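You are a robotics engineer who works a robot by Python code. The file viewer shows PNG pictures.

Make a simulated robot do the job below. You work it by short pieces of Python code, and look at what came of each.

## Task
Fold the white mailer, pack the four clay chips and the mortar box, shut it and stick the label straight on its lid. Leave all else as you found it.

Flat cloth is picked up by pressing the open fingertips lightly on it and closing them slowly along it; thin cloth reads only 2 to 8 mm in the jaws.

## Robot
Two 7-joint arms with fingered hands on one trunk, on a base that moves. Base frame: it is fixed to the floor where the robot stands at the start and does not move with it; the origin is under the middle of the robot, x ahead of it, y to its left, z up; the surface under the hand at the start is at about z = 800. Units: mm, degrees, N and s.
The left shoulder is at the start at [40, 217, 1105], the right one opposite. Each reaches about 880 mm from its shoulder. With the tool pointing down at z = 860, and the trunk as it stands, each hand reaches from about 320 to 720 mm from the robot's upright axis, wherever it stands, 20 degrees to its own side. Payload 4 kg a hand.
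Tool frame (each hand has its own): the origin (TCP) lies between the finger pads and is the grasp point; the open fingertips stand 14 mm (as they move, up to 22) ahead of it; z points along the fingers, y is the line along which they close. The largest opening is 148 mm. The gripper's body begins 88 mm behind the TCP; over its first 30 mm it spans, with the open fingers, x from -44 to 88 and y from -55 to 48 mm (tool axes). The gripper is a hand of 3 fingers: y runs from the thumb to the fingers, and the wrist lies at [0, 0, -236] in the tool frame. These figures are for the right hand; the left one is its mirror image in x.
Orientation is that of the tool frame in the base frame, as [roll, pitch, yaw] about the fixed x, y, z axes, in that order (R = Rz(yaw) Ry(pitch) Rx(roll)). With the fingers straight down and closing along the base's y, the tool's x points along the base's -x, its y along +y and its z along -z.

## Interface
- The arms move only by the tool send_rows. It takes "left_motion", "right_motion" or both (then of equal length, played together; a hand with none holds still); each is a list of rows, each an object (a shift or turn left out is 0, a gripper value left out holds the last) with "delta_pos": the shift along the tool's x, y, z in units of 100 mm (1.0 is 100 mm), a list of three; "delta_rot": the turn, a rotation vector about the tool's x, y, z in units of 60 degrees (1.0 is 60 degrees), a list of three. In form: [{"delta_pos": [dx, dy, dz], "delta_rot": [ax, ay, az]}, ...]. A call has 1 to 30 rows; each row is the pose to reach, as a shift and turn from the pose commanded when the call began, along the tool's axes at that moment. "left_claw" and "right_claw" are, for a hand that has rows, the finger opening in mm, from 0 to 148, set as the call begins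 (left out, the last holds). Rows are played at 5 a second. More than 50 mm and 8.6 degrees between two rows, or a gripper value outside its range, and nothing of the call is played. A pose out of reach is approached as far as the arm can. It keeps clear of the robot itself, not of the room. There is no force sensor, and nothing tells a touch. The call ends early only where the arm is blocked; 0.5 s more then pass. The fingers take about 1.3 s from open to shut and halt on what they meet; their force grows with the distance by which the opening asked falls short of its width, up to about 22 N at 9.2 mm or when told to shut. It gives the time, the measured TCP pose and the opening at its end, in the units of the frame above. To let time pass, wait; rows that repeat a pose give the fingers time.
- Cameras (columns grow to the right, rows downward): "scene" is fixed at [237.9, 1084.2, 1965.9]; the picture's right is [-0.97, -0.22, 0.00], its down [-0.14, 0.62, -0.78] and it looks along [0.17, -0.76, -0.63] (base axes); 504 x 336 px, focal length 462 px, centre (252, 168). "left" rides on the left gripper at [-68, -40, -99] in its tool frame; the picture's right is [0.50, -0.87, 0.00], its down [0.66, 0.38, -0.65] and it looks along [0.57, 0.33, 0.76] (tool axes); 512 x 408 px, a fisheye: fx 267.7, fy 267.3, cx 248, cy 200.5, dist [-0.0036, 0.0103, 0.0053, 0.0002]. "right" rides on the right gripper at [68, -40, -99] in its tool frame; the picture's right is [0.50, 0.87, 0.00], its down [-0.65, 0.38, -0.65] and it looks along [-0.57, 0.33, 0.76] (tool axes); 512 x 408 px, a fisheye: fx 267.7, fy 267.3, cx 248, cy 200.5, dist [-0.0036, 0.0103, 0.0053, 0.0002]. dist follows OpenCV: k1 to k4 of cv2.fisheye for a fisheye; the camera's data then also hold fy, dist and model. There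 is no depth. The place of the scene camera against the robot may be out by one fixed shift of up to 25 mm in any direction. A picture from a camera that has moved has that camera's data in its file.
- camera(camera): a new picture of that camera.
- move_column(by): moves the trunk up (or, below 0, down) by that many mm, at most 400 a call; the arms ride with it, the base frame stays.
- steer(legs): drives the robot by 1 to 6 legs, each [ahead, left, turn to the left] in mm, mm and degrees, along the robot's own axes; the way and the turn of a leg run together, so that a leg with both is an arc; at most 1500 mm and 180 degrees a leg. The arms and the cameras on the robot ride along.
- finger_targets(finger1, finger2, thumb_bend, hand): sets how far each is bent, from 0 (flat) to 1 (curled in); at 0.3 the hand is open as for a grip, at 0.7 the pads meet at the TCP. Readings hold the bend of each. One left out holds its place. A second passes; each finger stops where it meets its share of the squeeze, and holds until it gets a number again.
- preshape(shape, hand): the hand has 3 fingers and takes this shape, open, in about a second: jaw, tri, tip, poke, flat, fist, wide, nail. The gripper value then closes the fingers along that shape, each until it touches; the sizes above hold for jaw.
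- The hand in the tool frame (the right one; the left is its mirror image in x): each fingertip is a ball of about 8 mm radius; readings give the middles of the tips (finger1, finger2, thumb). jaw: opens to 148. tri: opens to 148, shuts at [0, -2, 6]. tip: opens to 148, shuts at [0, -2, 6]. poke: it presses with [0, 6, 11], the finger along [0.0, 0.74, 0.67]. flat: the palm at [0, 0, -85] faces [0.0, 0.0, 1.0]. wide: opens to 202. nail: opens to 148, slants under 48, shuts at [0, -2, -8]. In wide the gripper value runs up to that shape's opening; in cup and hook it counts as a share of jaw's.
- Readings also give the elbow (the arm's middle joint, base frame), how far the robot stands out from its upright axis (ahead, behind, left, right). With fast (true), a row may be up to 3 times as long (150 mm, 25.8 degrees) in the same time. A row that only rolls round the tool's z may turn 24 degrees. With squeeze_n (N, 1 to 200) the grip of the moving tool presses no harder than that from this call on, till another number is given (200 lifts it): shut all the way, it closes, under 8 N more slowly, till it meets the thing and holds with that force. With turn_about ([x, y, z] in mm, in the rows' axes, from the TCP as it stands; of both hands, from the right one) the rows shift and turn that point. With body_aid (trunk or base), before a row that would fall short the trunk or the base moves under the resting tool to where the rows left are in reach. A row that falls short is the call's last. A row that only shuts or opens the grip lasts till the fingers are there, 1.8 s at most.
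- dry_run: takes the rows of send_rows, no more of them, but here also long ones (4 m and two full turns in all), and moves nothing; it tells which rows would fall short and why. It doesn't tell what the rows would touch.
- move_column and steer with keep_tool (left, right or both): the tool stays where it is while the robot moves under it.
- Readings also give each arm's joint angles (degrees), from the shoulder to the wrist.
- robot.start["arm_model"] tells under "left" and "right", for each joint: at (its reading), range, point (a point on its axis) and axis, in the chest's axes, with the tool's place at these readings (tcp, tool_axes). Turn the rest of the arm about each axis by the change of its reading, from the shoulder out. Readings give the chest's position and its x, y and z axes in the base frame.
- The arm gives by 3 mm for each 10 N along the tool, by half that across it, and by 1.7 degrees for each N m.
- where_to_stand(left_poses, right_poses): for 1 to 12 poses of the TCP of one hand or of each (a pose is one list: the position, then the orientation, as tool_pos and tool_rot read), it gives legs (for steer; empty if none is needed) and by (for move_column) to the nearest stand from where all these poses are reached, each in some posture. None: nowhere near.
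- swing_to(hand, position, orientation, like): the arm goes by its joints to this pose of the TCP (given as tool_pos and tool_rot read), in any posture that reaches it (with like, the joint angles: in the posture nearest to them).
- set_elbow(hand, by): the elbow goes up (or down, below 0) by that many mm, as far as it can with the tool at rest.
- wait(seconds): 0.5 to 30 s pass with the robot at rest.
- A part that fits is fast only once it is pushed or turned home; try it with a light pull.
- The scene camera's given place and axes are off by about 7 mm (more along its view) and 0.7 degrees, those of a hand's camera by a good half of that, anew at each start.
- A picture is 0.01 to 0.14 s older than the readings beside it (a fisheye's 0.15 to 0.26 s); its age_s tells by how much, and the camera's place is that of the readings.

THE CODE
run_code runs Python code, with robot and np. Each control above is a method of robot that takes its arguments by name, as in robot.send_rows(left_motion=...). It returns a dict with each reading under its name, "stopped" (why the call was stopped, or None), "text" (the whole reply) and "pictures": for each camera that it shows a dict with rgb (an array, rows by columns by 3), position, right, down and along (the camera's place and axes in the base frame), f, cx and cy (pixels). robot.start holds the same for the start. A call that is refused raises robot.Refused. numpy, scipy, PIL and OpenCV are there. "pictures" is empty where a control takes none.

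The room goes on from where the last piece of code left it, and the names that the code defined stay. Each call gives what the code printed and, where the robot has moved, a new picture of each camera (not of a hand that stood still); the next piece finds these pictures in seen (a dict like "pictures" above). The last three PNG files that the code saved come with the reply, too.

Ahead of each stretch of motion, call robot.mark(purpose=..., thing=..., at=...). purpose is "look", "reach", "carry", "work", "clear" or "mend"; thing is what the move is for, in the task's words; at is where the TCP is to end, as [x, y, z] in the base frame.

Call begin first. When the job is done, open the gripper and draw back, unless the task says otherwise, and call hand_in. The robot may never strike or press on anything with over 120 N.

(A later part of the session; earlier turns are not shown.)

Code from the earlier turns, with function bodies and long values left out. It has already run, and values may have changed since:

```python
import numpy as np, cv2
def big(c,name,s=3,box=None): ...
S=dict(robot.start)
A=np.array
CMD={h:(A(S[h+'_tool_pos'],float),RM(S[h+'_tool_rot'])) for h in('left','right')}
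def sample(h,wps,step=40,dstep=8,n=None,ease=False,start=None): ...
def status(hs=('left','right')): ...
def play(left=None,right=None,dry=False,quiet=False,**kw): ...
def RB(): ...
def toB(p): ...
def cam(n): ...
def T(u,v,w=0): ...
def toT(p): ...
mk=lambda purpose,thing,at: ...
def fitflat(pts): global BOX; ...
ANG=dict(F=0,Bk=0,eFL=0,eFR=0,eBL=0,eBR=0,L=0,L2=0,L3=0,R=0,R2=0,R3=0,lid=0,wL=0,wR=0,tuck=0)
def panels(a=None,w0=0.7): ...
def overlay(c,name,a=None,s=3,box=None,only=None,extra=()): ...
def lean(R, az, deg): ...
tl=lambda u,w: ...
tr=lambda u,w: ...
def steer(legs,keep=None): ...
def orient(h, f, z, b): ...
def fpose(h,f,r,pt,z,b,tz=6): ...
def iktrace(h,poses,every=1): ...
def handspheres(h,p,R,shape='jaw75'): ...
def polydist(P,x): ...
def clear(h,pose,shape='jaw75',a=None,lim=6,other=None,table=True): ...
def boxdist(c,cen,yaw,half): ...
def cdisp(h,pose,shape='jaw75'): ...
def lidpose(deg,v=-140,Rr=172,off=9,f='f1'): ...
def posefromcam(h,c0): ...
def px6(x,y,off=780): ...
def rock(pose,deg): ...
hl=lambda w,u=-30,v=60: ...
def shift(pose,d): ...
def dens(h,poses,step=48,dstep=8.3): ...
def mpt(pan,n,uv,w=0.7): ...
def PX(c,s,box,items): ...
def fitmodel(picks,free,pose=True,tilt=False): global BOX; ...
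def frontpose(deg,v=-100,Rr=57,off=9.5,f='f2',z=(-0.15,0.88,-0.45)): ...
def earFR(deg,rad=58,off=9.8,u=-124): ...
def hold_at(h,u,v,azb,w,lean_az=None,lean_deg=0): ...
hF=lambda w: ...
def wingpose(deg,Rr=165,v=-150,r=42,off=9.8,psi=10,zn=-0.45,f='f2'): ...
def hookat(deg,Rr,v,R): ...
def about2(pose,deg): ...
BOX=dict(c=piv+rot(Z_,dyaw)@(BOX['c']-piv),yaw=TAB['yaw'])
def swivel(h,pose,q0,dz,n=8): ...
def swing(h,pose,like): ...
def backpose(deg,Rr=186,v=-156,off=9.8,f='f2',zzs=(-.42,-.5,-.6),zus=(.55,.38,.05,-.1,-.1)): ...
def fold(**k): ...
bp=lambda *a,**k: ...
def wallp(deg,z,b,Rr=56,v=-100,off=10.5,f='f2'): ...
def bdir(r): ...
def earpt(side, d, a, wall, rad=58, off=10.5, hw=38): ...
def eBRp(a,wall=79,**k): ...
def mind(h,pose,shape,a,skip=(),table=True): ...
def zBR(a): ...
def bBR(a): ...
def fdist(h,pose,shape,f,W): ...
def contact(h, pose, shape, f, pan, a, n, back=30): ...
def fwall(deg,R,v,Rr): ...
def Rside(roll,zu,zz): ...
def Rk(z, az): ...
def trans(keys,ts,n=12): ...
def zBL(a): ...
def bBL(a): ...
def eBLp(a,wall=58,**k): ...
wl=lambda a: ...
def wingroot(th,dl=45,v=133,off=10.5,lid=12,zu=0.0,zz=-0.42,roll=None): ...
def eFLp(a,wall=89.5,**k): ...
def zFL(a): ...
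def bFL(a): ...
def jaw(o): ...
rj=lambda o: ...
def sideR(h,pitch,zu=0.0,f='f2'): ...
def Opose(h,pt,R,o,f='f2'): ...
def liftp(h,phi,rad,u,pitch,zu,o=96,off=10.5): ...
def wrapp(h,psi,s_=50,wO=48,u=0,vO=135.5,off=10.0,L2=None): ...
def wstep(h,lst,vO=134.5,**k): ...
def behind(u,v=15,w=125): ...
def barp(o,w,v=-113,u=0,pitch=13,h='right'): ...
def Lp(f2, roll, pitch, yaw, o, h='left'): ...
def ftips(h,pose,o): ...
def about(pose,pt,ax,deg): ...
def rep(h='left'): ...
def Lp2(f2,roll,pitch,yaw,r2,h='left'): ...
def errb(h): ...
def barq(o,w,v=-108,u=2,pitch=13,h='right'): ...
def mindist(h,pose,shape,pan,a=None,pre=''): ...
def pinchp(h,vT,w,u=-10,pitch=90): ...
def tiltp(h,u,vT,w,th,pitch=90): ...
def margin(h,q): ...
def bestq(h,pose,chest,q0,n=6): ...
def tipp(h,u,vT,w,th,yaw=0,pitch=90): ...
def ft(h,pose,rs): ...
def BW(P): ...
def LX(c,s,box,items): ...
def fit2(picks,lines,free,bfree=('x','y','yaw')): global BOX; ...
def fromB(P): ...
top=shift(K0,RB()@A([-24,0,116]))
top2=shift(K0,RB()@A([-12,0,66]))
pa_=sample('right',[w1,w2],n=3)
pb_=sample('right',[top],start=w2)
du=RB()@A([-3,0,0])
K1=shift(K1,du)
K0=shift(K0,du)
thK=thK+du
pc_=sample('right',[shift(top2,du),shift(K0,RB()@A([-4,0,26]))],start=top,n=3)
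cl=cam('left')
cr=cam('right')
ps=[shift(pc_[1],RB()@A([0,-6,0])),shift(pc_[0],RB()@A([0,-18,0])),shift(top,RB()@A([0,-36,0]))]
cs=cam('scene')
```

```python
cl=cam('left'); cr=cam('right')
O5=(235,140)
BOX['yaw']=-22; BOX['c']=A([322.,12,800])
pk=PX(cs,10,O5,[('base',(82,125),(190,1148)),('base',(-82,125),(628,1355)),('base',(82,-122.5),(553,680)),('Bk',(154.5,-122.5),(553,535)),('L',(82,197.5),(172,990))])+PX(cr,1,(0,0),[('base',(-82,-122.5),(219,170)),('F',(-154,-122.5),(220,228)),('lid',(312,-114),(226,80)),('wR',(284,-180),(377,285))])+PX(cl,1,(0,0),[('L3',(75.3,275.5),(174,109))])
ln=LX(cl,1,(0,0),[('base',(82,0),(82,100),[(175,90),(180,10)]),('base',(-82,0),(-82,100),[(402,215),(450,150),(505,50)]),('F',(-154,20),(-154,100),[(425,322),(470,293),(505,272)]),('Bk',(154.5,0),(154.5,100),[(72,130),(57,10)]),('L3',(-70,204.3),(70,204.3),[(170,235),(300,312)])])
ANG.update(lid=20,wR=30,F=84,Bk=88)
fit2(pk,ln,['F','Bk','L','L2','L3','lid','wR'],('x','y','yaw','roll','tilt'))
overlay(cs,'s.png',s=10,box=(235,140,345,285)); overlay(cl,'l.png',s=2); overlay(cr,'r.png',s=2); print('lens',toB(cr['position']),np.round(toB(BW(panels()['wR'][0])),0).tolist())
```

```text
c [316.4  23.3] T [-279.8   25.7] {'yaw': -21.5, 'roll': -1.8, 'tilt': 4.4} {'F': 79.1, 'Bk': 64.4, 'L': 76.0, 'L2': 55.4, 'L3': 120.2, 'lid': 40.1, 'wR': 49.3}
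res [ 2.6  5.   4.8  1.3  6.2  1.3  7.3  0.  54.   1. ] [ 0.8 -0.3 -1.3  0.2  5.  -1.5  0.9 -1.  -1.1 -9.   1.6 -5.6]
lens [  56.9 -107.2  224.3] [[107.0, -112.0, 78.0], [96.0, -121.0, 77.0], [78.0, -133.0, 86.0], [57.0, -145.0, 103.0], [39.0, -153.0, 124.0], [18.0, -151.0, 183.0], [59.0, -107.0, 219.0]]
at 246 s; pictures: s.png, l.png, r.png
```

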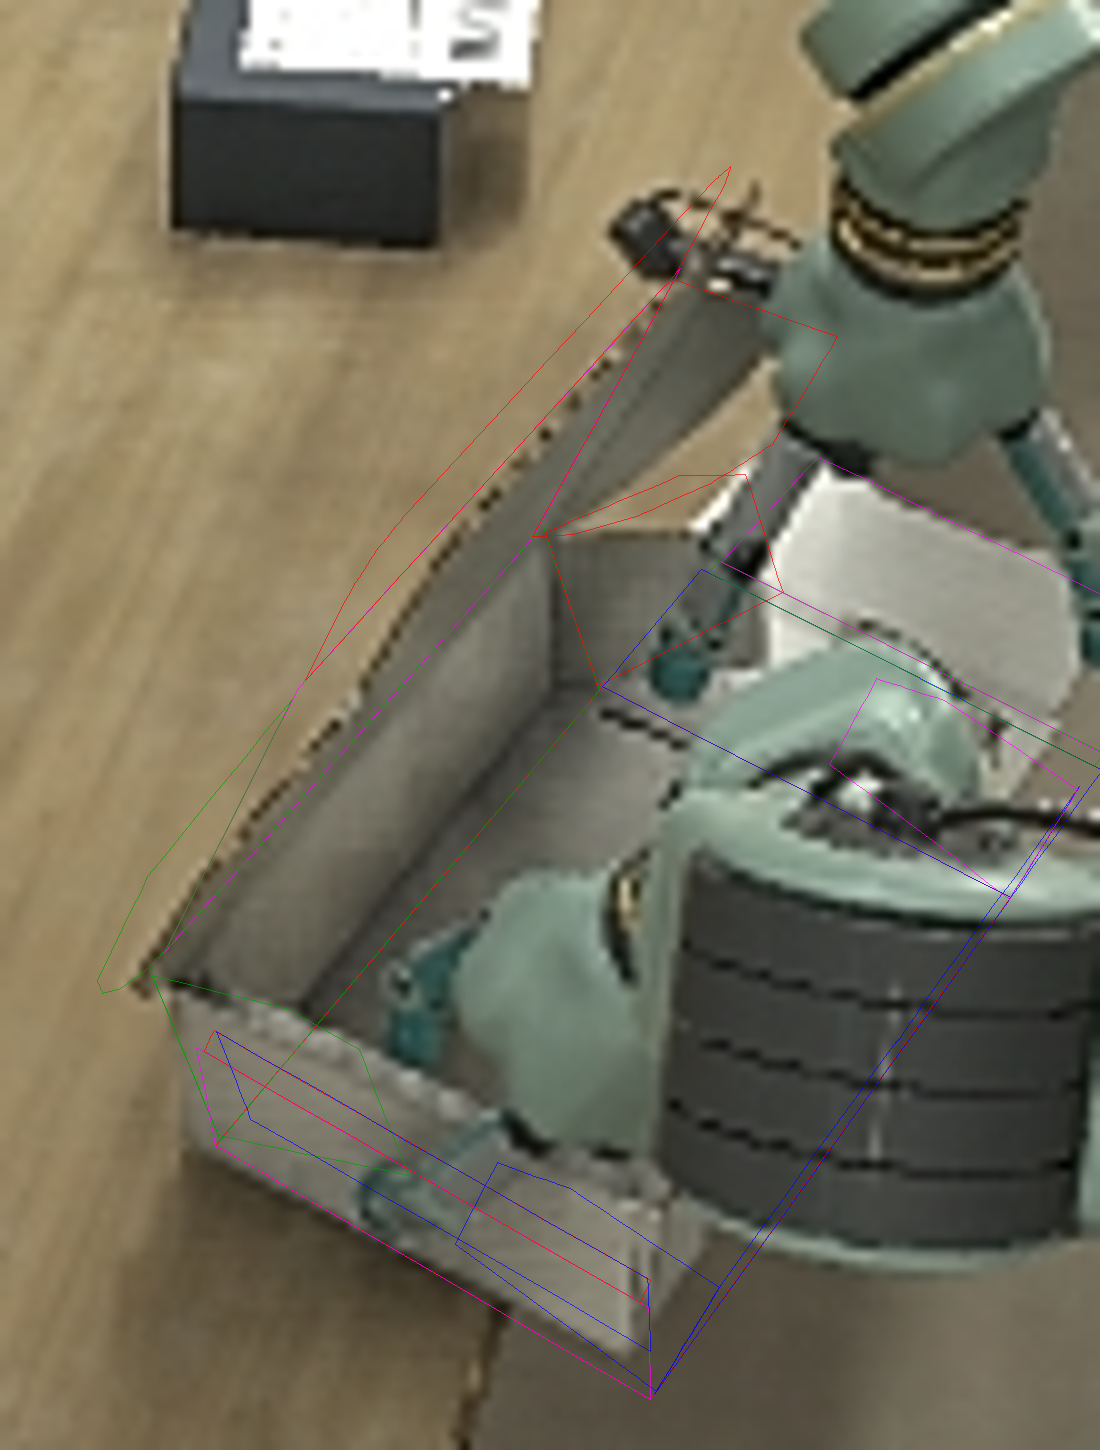

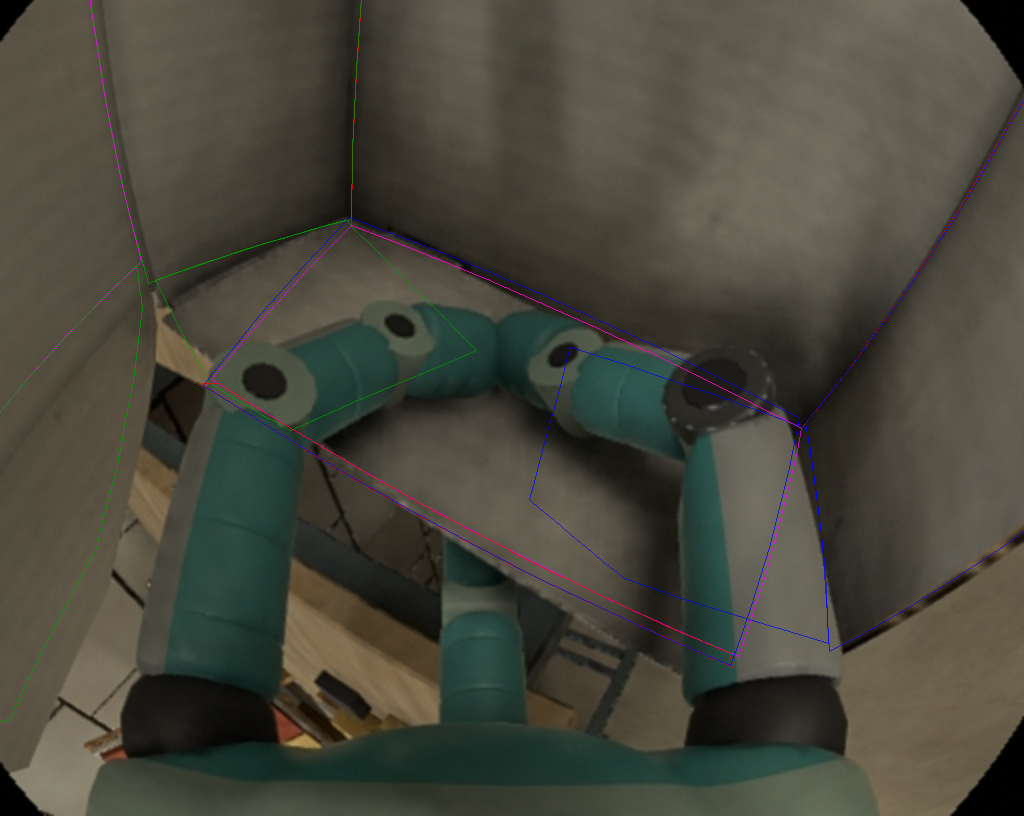

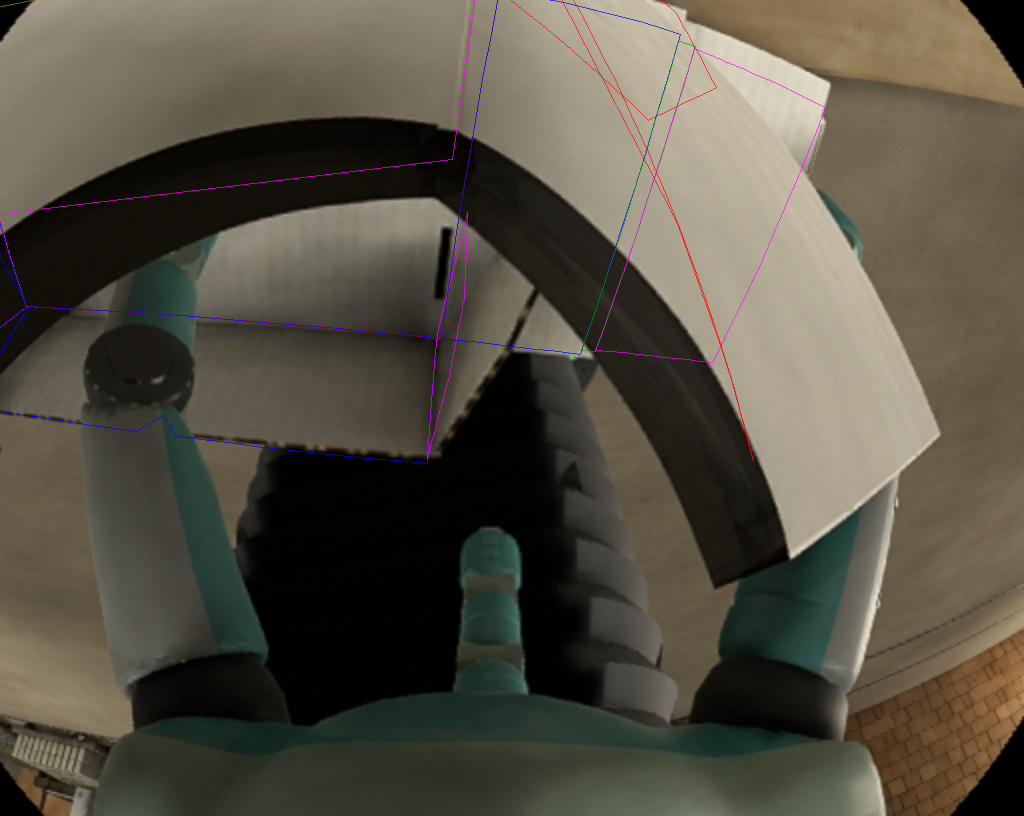

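```python
pk2=pk[:7]+pk[9:]+PX(cs,10,O5,[('tuck',(379,-90),(752,185))])
ANG.update(lid=20,wR=30,F=84,Bk=88,L=88,L2=60,L3=115); BOX.update(roll=0,tilt=0); BOX['c']=A([326.,15,800])
fit2(pk2,ln,['F','Bk','L','L2','L3','lid'],('x','y','yaw','roll','tilt'))
overlay(cs,'s.png',s=10,box=(235,140,345,285)); overlay(cl,'l.png',s=2); print('lens',toB(cr['position']),np.round(toB(BW(panels()['wR'][0])),0).tolist()); rep(); rep('right')
```

```text
c [320.   20.2] T [-276.    22.9] {'yaw': -21.5, 'roll': -0.6, 'tilt': -0.4} {'F': 80.8, 'Bk': 77.4, 'L': 83.1, 'L2': 49.3, 'L3': 131.1, 'lid': 32.8}
res [1.8 2.2 4.  0.6 2.8 2.2 1.1 0.2 0.7] [-0.4 -0.6 -1.  -0.3  3.3  0.   1.6 -1.1  2.4 -2.7 -2.4  1.6]
lens [  52.3 -105.7  224.3] [[97.0, -113.0, 73.0], [90.0, -125.0, 73.0], [76.0, -142.0, 84.0], [60.0, -158.0, 101.0], [44.0, -170.0, 123.0], [24.0, -169.0, 182.0], [47.0, -112.0, 213.0]]
left tips [[1.4, 116.7, 45.9], [3.5, 136.1, 37.0], [-6.3, 116.7, 37.2]] err box [-1.2  0.7  0.4] [-0.1 -0.2  0.1] open 12.7 [0.73, 0.66, 0.67]
right tips [[30.9, -190.8, 123.1], [-101.1, -142.0, 111.2], [8.3, -52.2, 110.6]] err box [-1.8  0.9 -0. ] [ 0.1 -0.4 -0.4] open 147.8 [0.3, 0.3, 0.3]
at 246 s; pictures: s.png, l.png
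```

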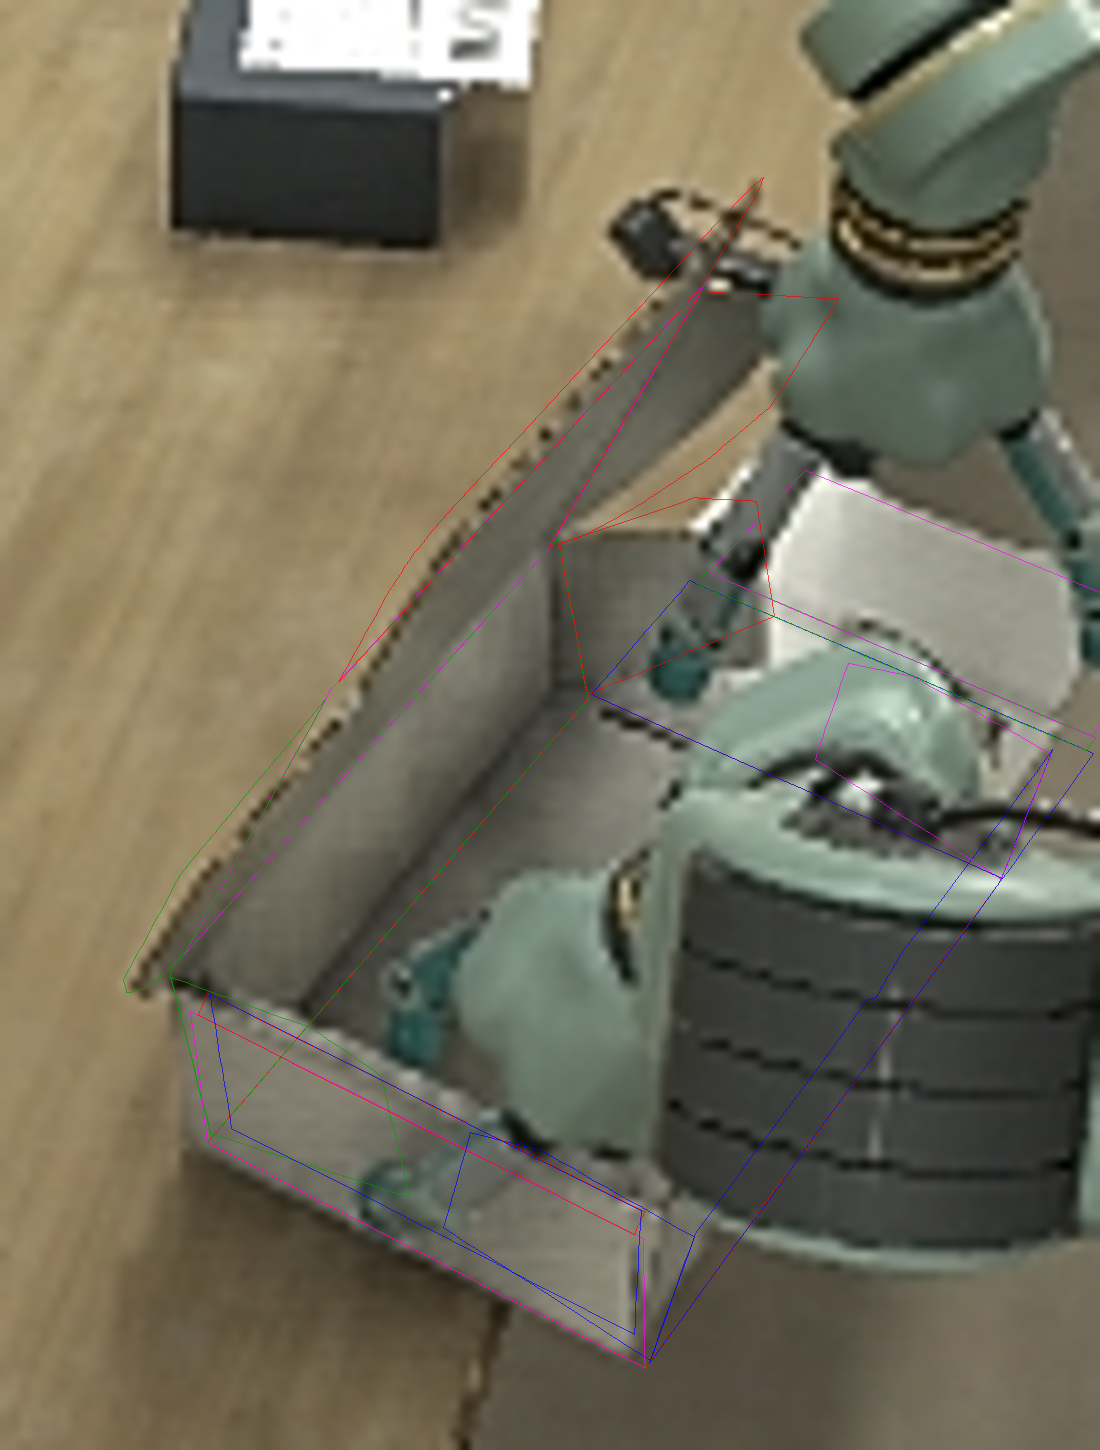

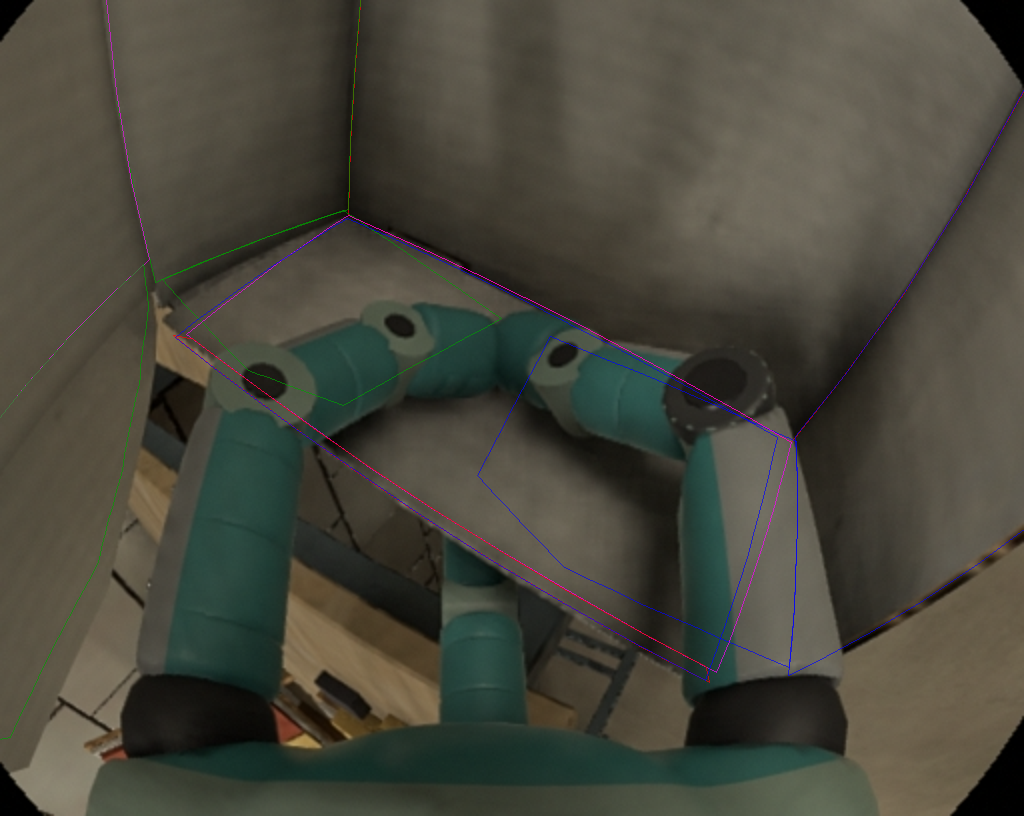

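```python
pk3=pk[:5]+pk[9:]+PX(cl,2,(0,0),[('L3',(78,205),(160,306))])+PX(cs,10,O5,[('tuck',(379,-90),(752,185))])
ANG.update(lid=20,wR=30,F=84,Bk=88,L=88,L2=60,L3=115); BOX.update(roll=0,tilt=0); BOX['c']=A([326.,15,800])
fit2(pk3,ln,['F','Bk','L','L2','L3','lid'],('x','y','yaw','roll','tilt'))
overlay(cs,'s.png',s=10,box=(235,140,345,285)); overlay(cl,'l.png',s=2); overlay(cr,'r.png',s=2,only=['base','F','eFR','R']); print('lens',toB(cr['position']))
```

```text
c [322.9  19.3] T [-273.1   22.3] {'yaw': -20.6, 'roll': 0.1, 'tilt': -2.7} {'F': 81.8, 'Bk': 80.9, 'L': 90.5, 'L2': 40.5, 'L3': 139.4, 'lid': 31.9}
res [1.3 1.7 3.2 0.9 2.4 1.3 0.6 0.9] [-0.8 -1.2  0.2 -0.7  0.9  0.7  1.  -2.5  3.5 -0.8 -6.9  1.1]
lens [  47.7 -106.7  224.3]
at 246 s; pictures: s.png, l.png, r.png
```

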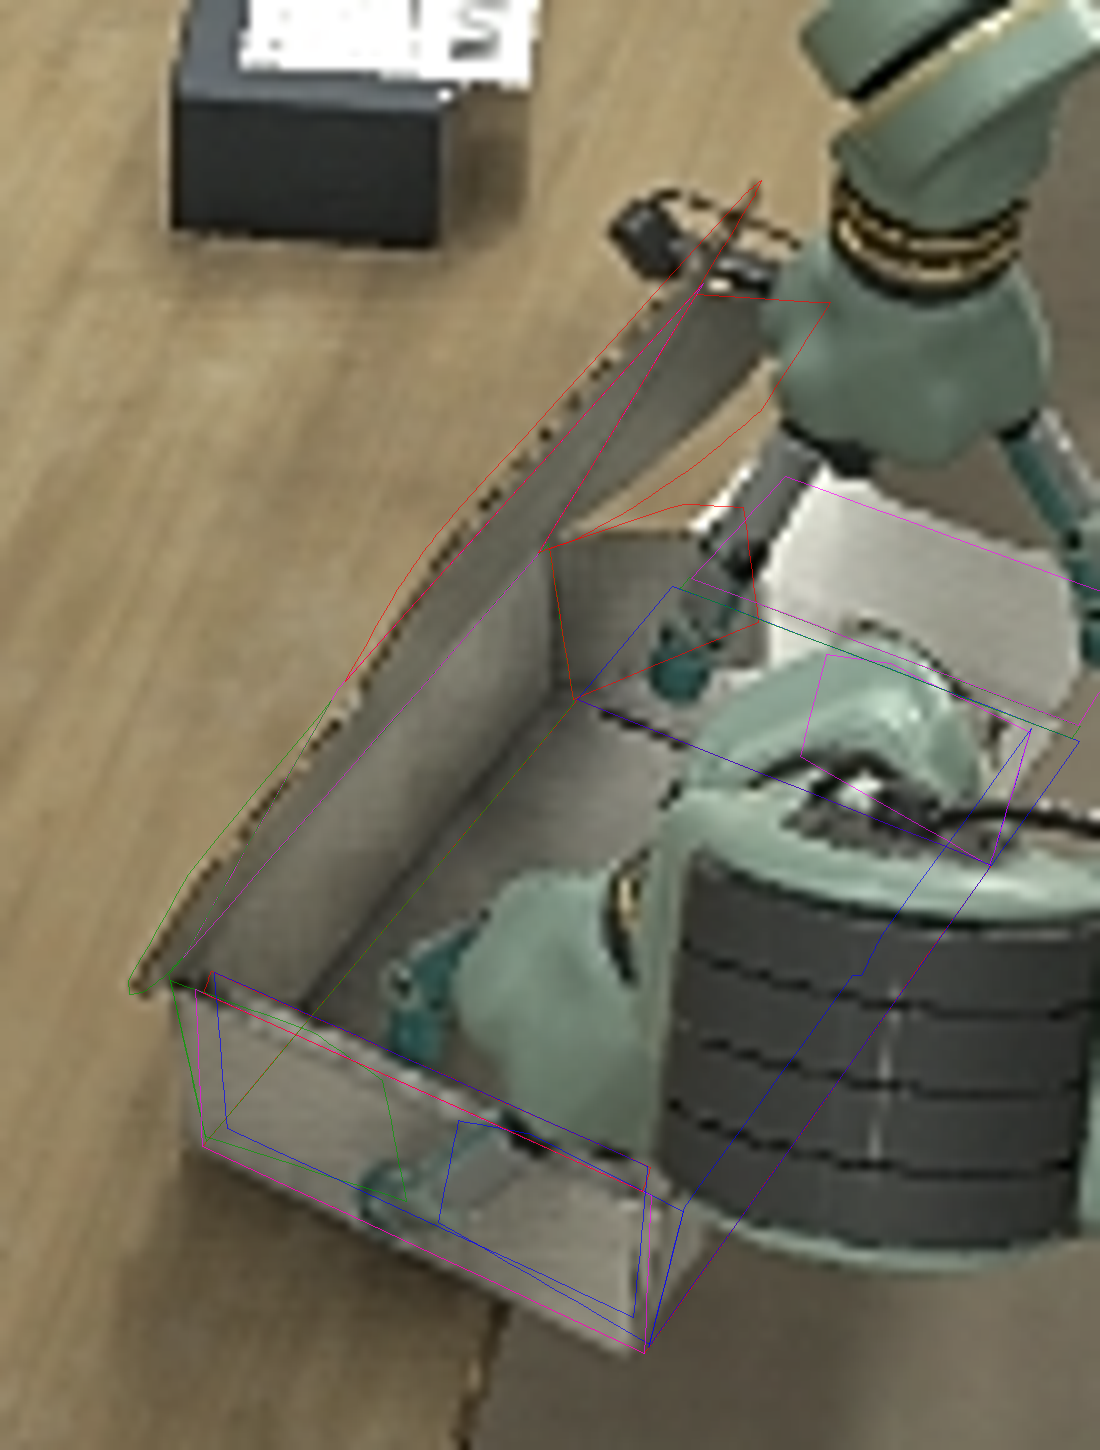

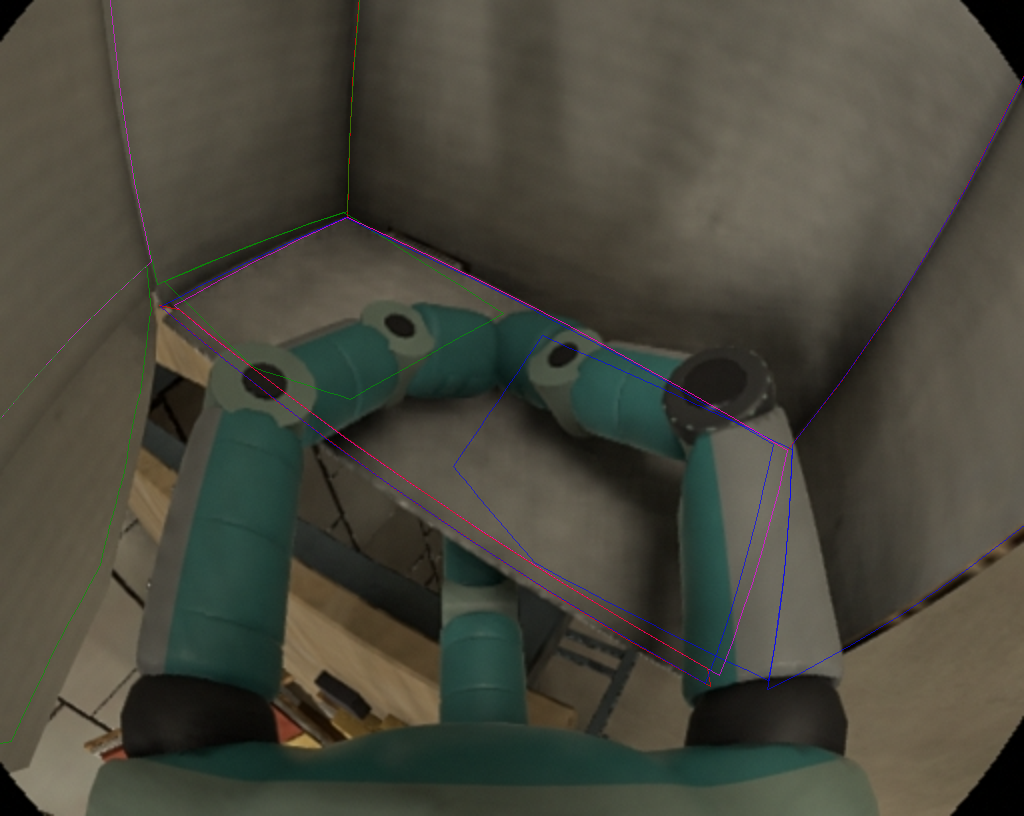

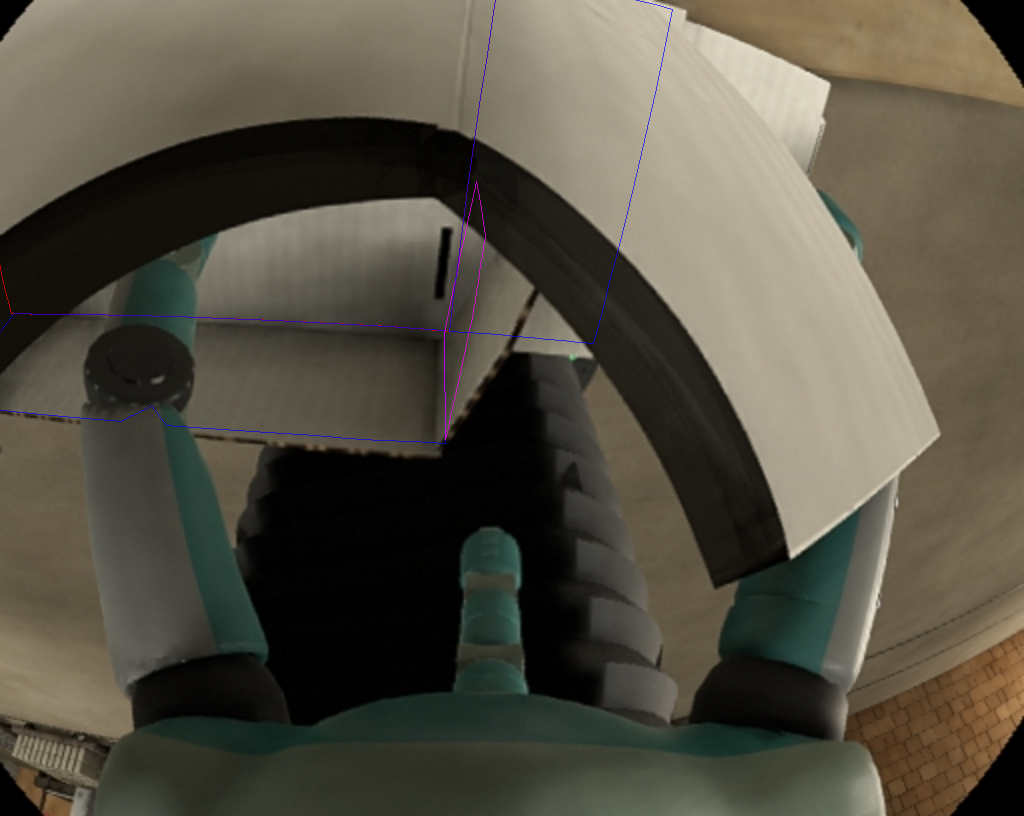

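```python
BOX.update(roll=0,tilt=0); BOX['c']=A([324.,18.5,800]); BOX['yaw']=-21; ANG.update(F=82,Bk=84,lid=28,L=90,L2=55,L3=124,wR=35,eFR=55,eBR=50)
c0=CMD['right']
ps=dens('right',[shift(c0,RB()@A([8,-12,12])),shift(c0,RB()@A([10,-38,30])),shift(c0,RB()@A([0,-48,48]))])
r=play(right=ps,dry=True)
if r['text'].startswith('every'):
    mk('mend','white mailer: free the lid',ps[-1][0])
    play(right=ps,quiet=True); rep('right'); rep()
cs=cam('scene'); big(cs,'s.png',8,box=(235,120,355,285))
```

```text
every row is in reach
right fingertips at the last pose, as now bent (base frame): [[264.0, -212.0, 972.0], [159.0, -118.0, 962.0], [294.0, -74.0, 960.0]]
right tips [[25.8, -236.2, 171.6], [-106.1, -187.1, 159.7], [3.6, -97.7, 158.4]] err box [-1.3  3.2  0.3] [-0.2 -0.3 -0.1] open 147.8 [0.3, 0.3, 0.3]
left tips [[-1.9, 117.2, 45.8], [0.3, 136.5, 36.9], [-9.7, 117.2, 37.1]] err box [-1.3  1.   0.3] [-0.1 -0.4  0.2] open 12.9 [0.73, 0.66, 0.67]
at 247 s; pictures: scene, right, s.png
```

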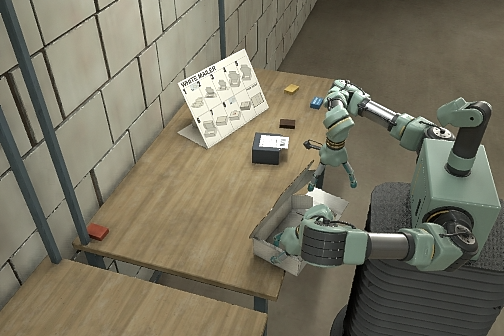

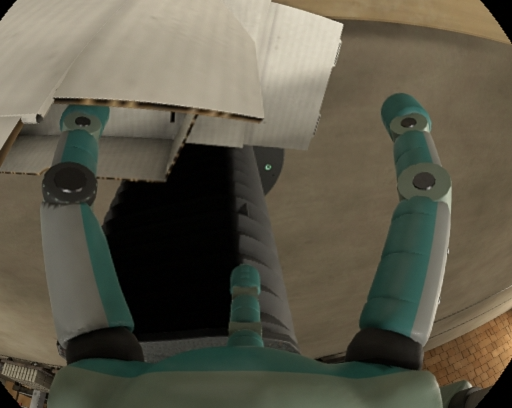

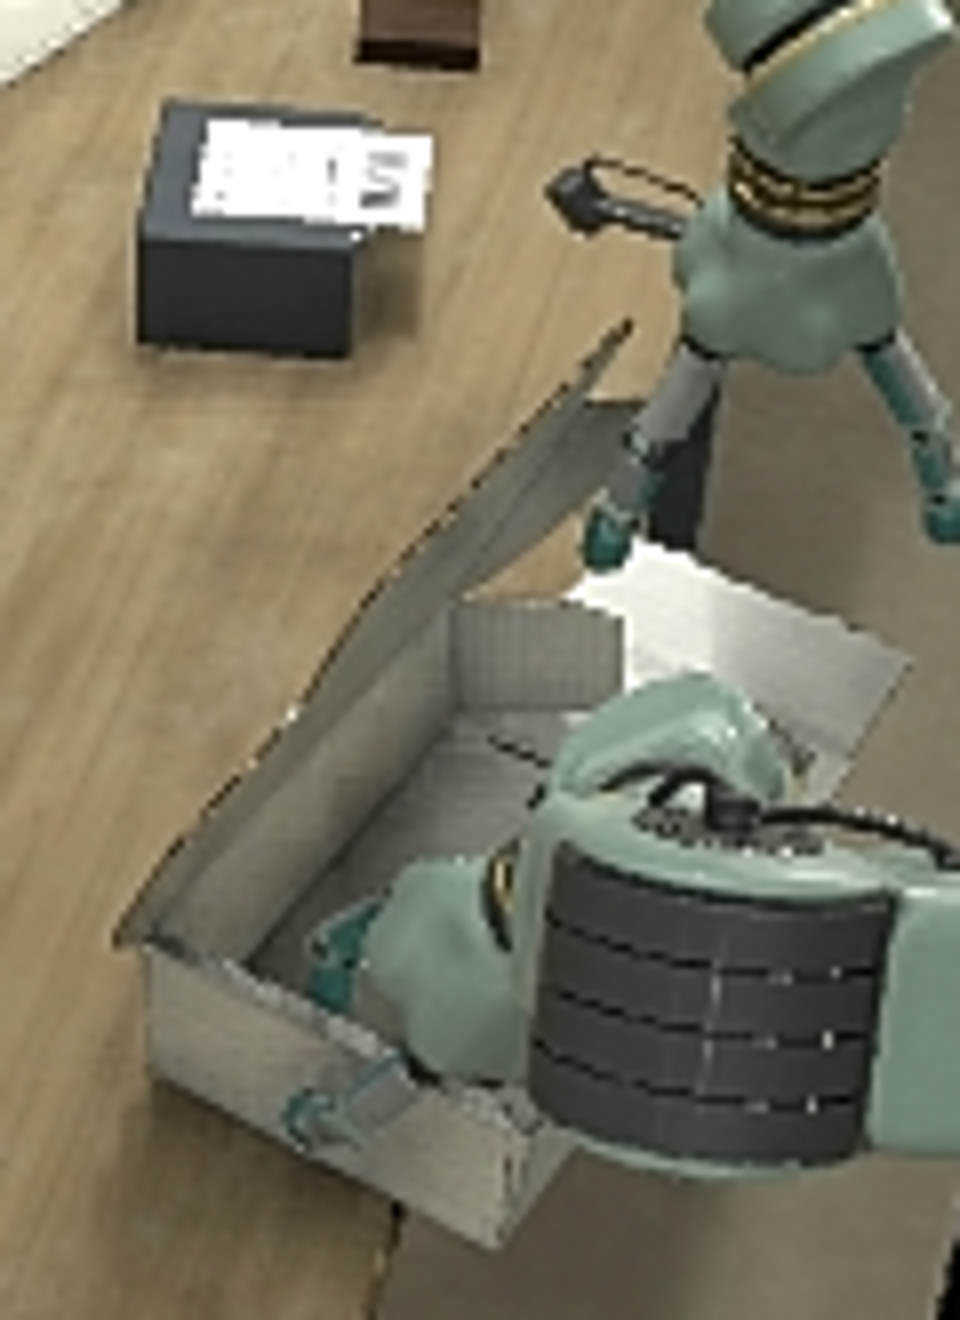

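```python
mk('mend','white mailer: make room to push it onto the table',CMD['left'][0])
steer([[-100,0,0]],keep='left')
cl=cam('left'); cr=cam('right'); cs=cam('scene'); O6=(235,120,355,285)
overlay(cs,'s.png',s=8,box=O6); overlay(cl,'l.png',s=2); overlay(cr,'r.png',s=3,box=(0,0,400,250))
```

```text
base [-226.8    7.2    0.4] None
left pos [364.5 134.  842.9] err [0.9 0.9 0.7] angerr 0.4 open 12.8 bend [0.73, 0.66, 0.67] q [109.6, 26.0, -129.8, 106.4, -131.4, 54.7, -79.7] elb [136.6, 367.9, 1198.7]
right pos [ 139.6 -136.4  971.2] err [1.7 3.2 2.1] angerr 0.4 open 147.8 bend [0.3, 0.3, 0.3] q [96.6, 33.8, -75.6, 128.0, -125.2, 135.0, -2.3] elb [134.1, -387.1, 1145.4]
at 250 s; pictures: scene, right, s.png, l.png, r.png
```

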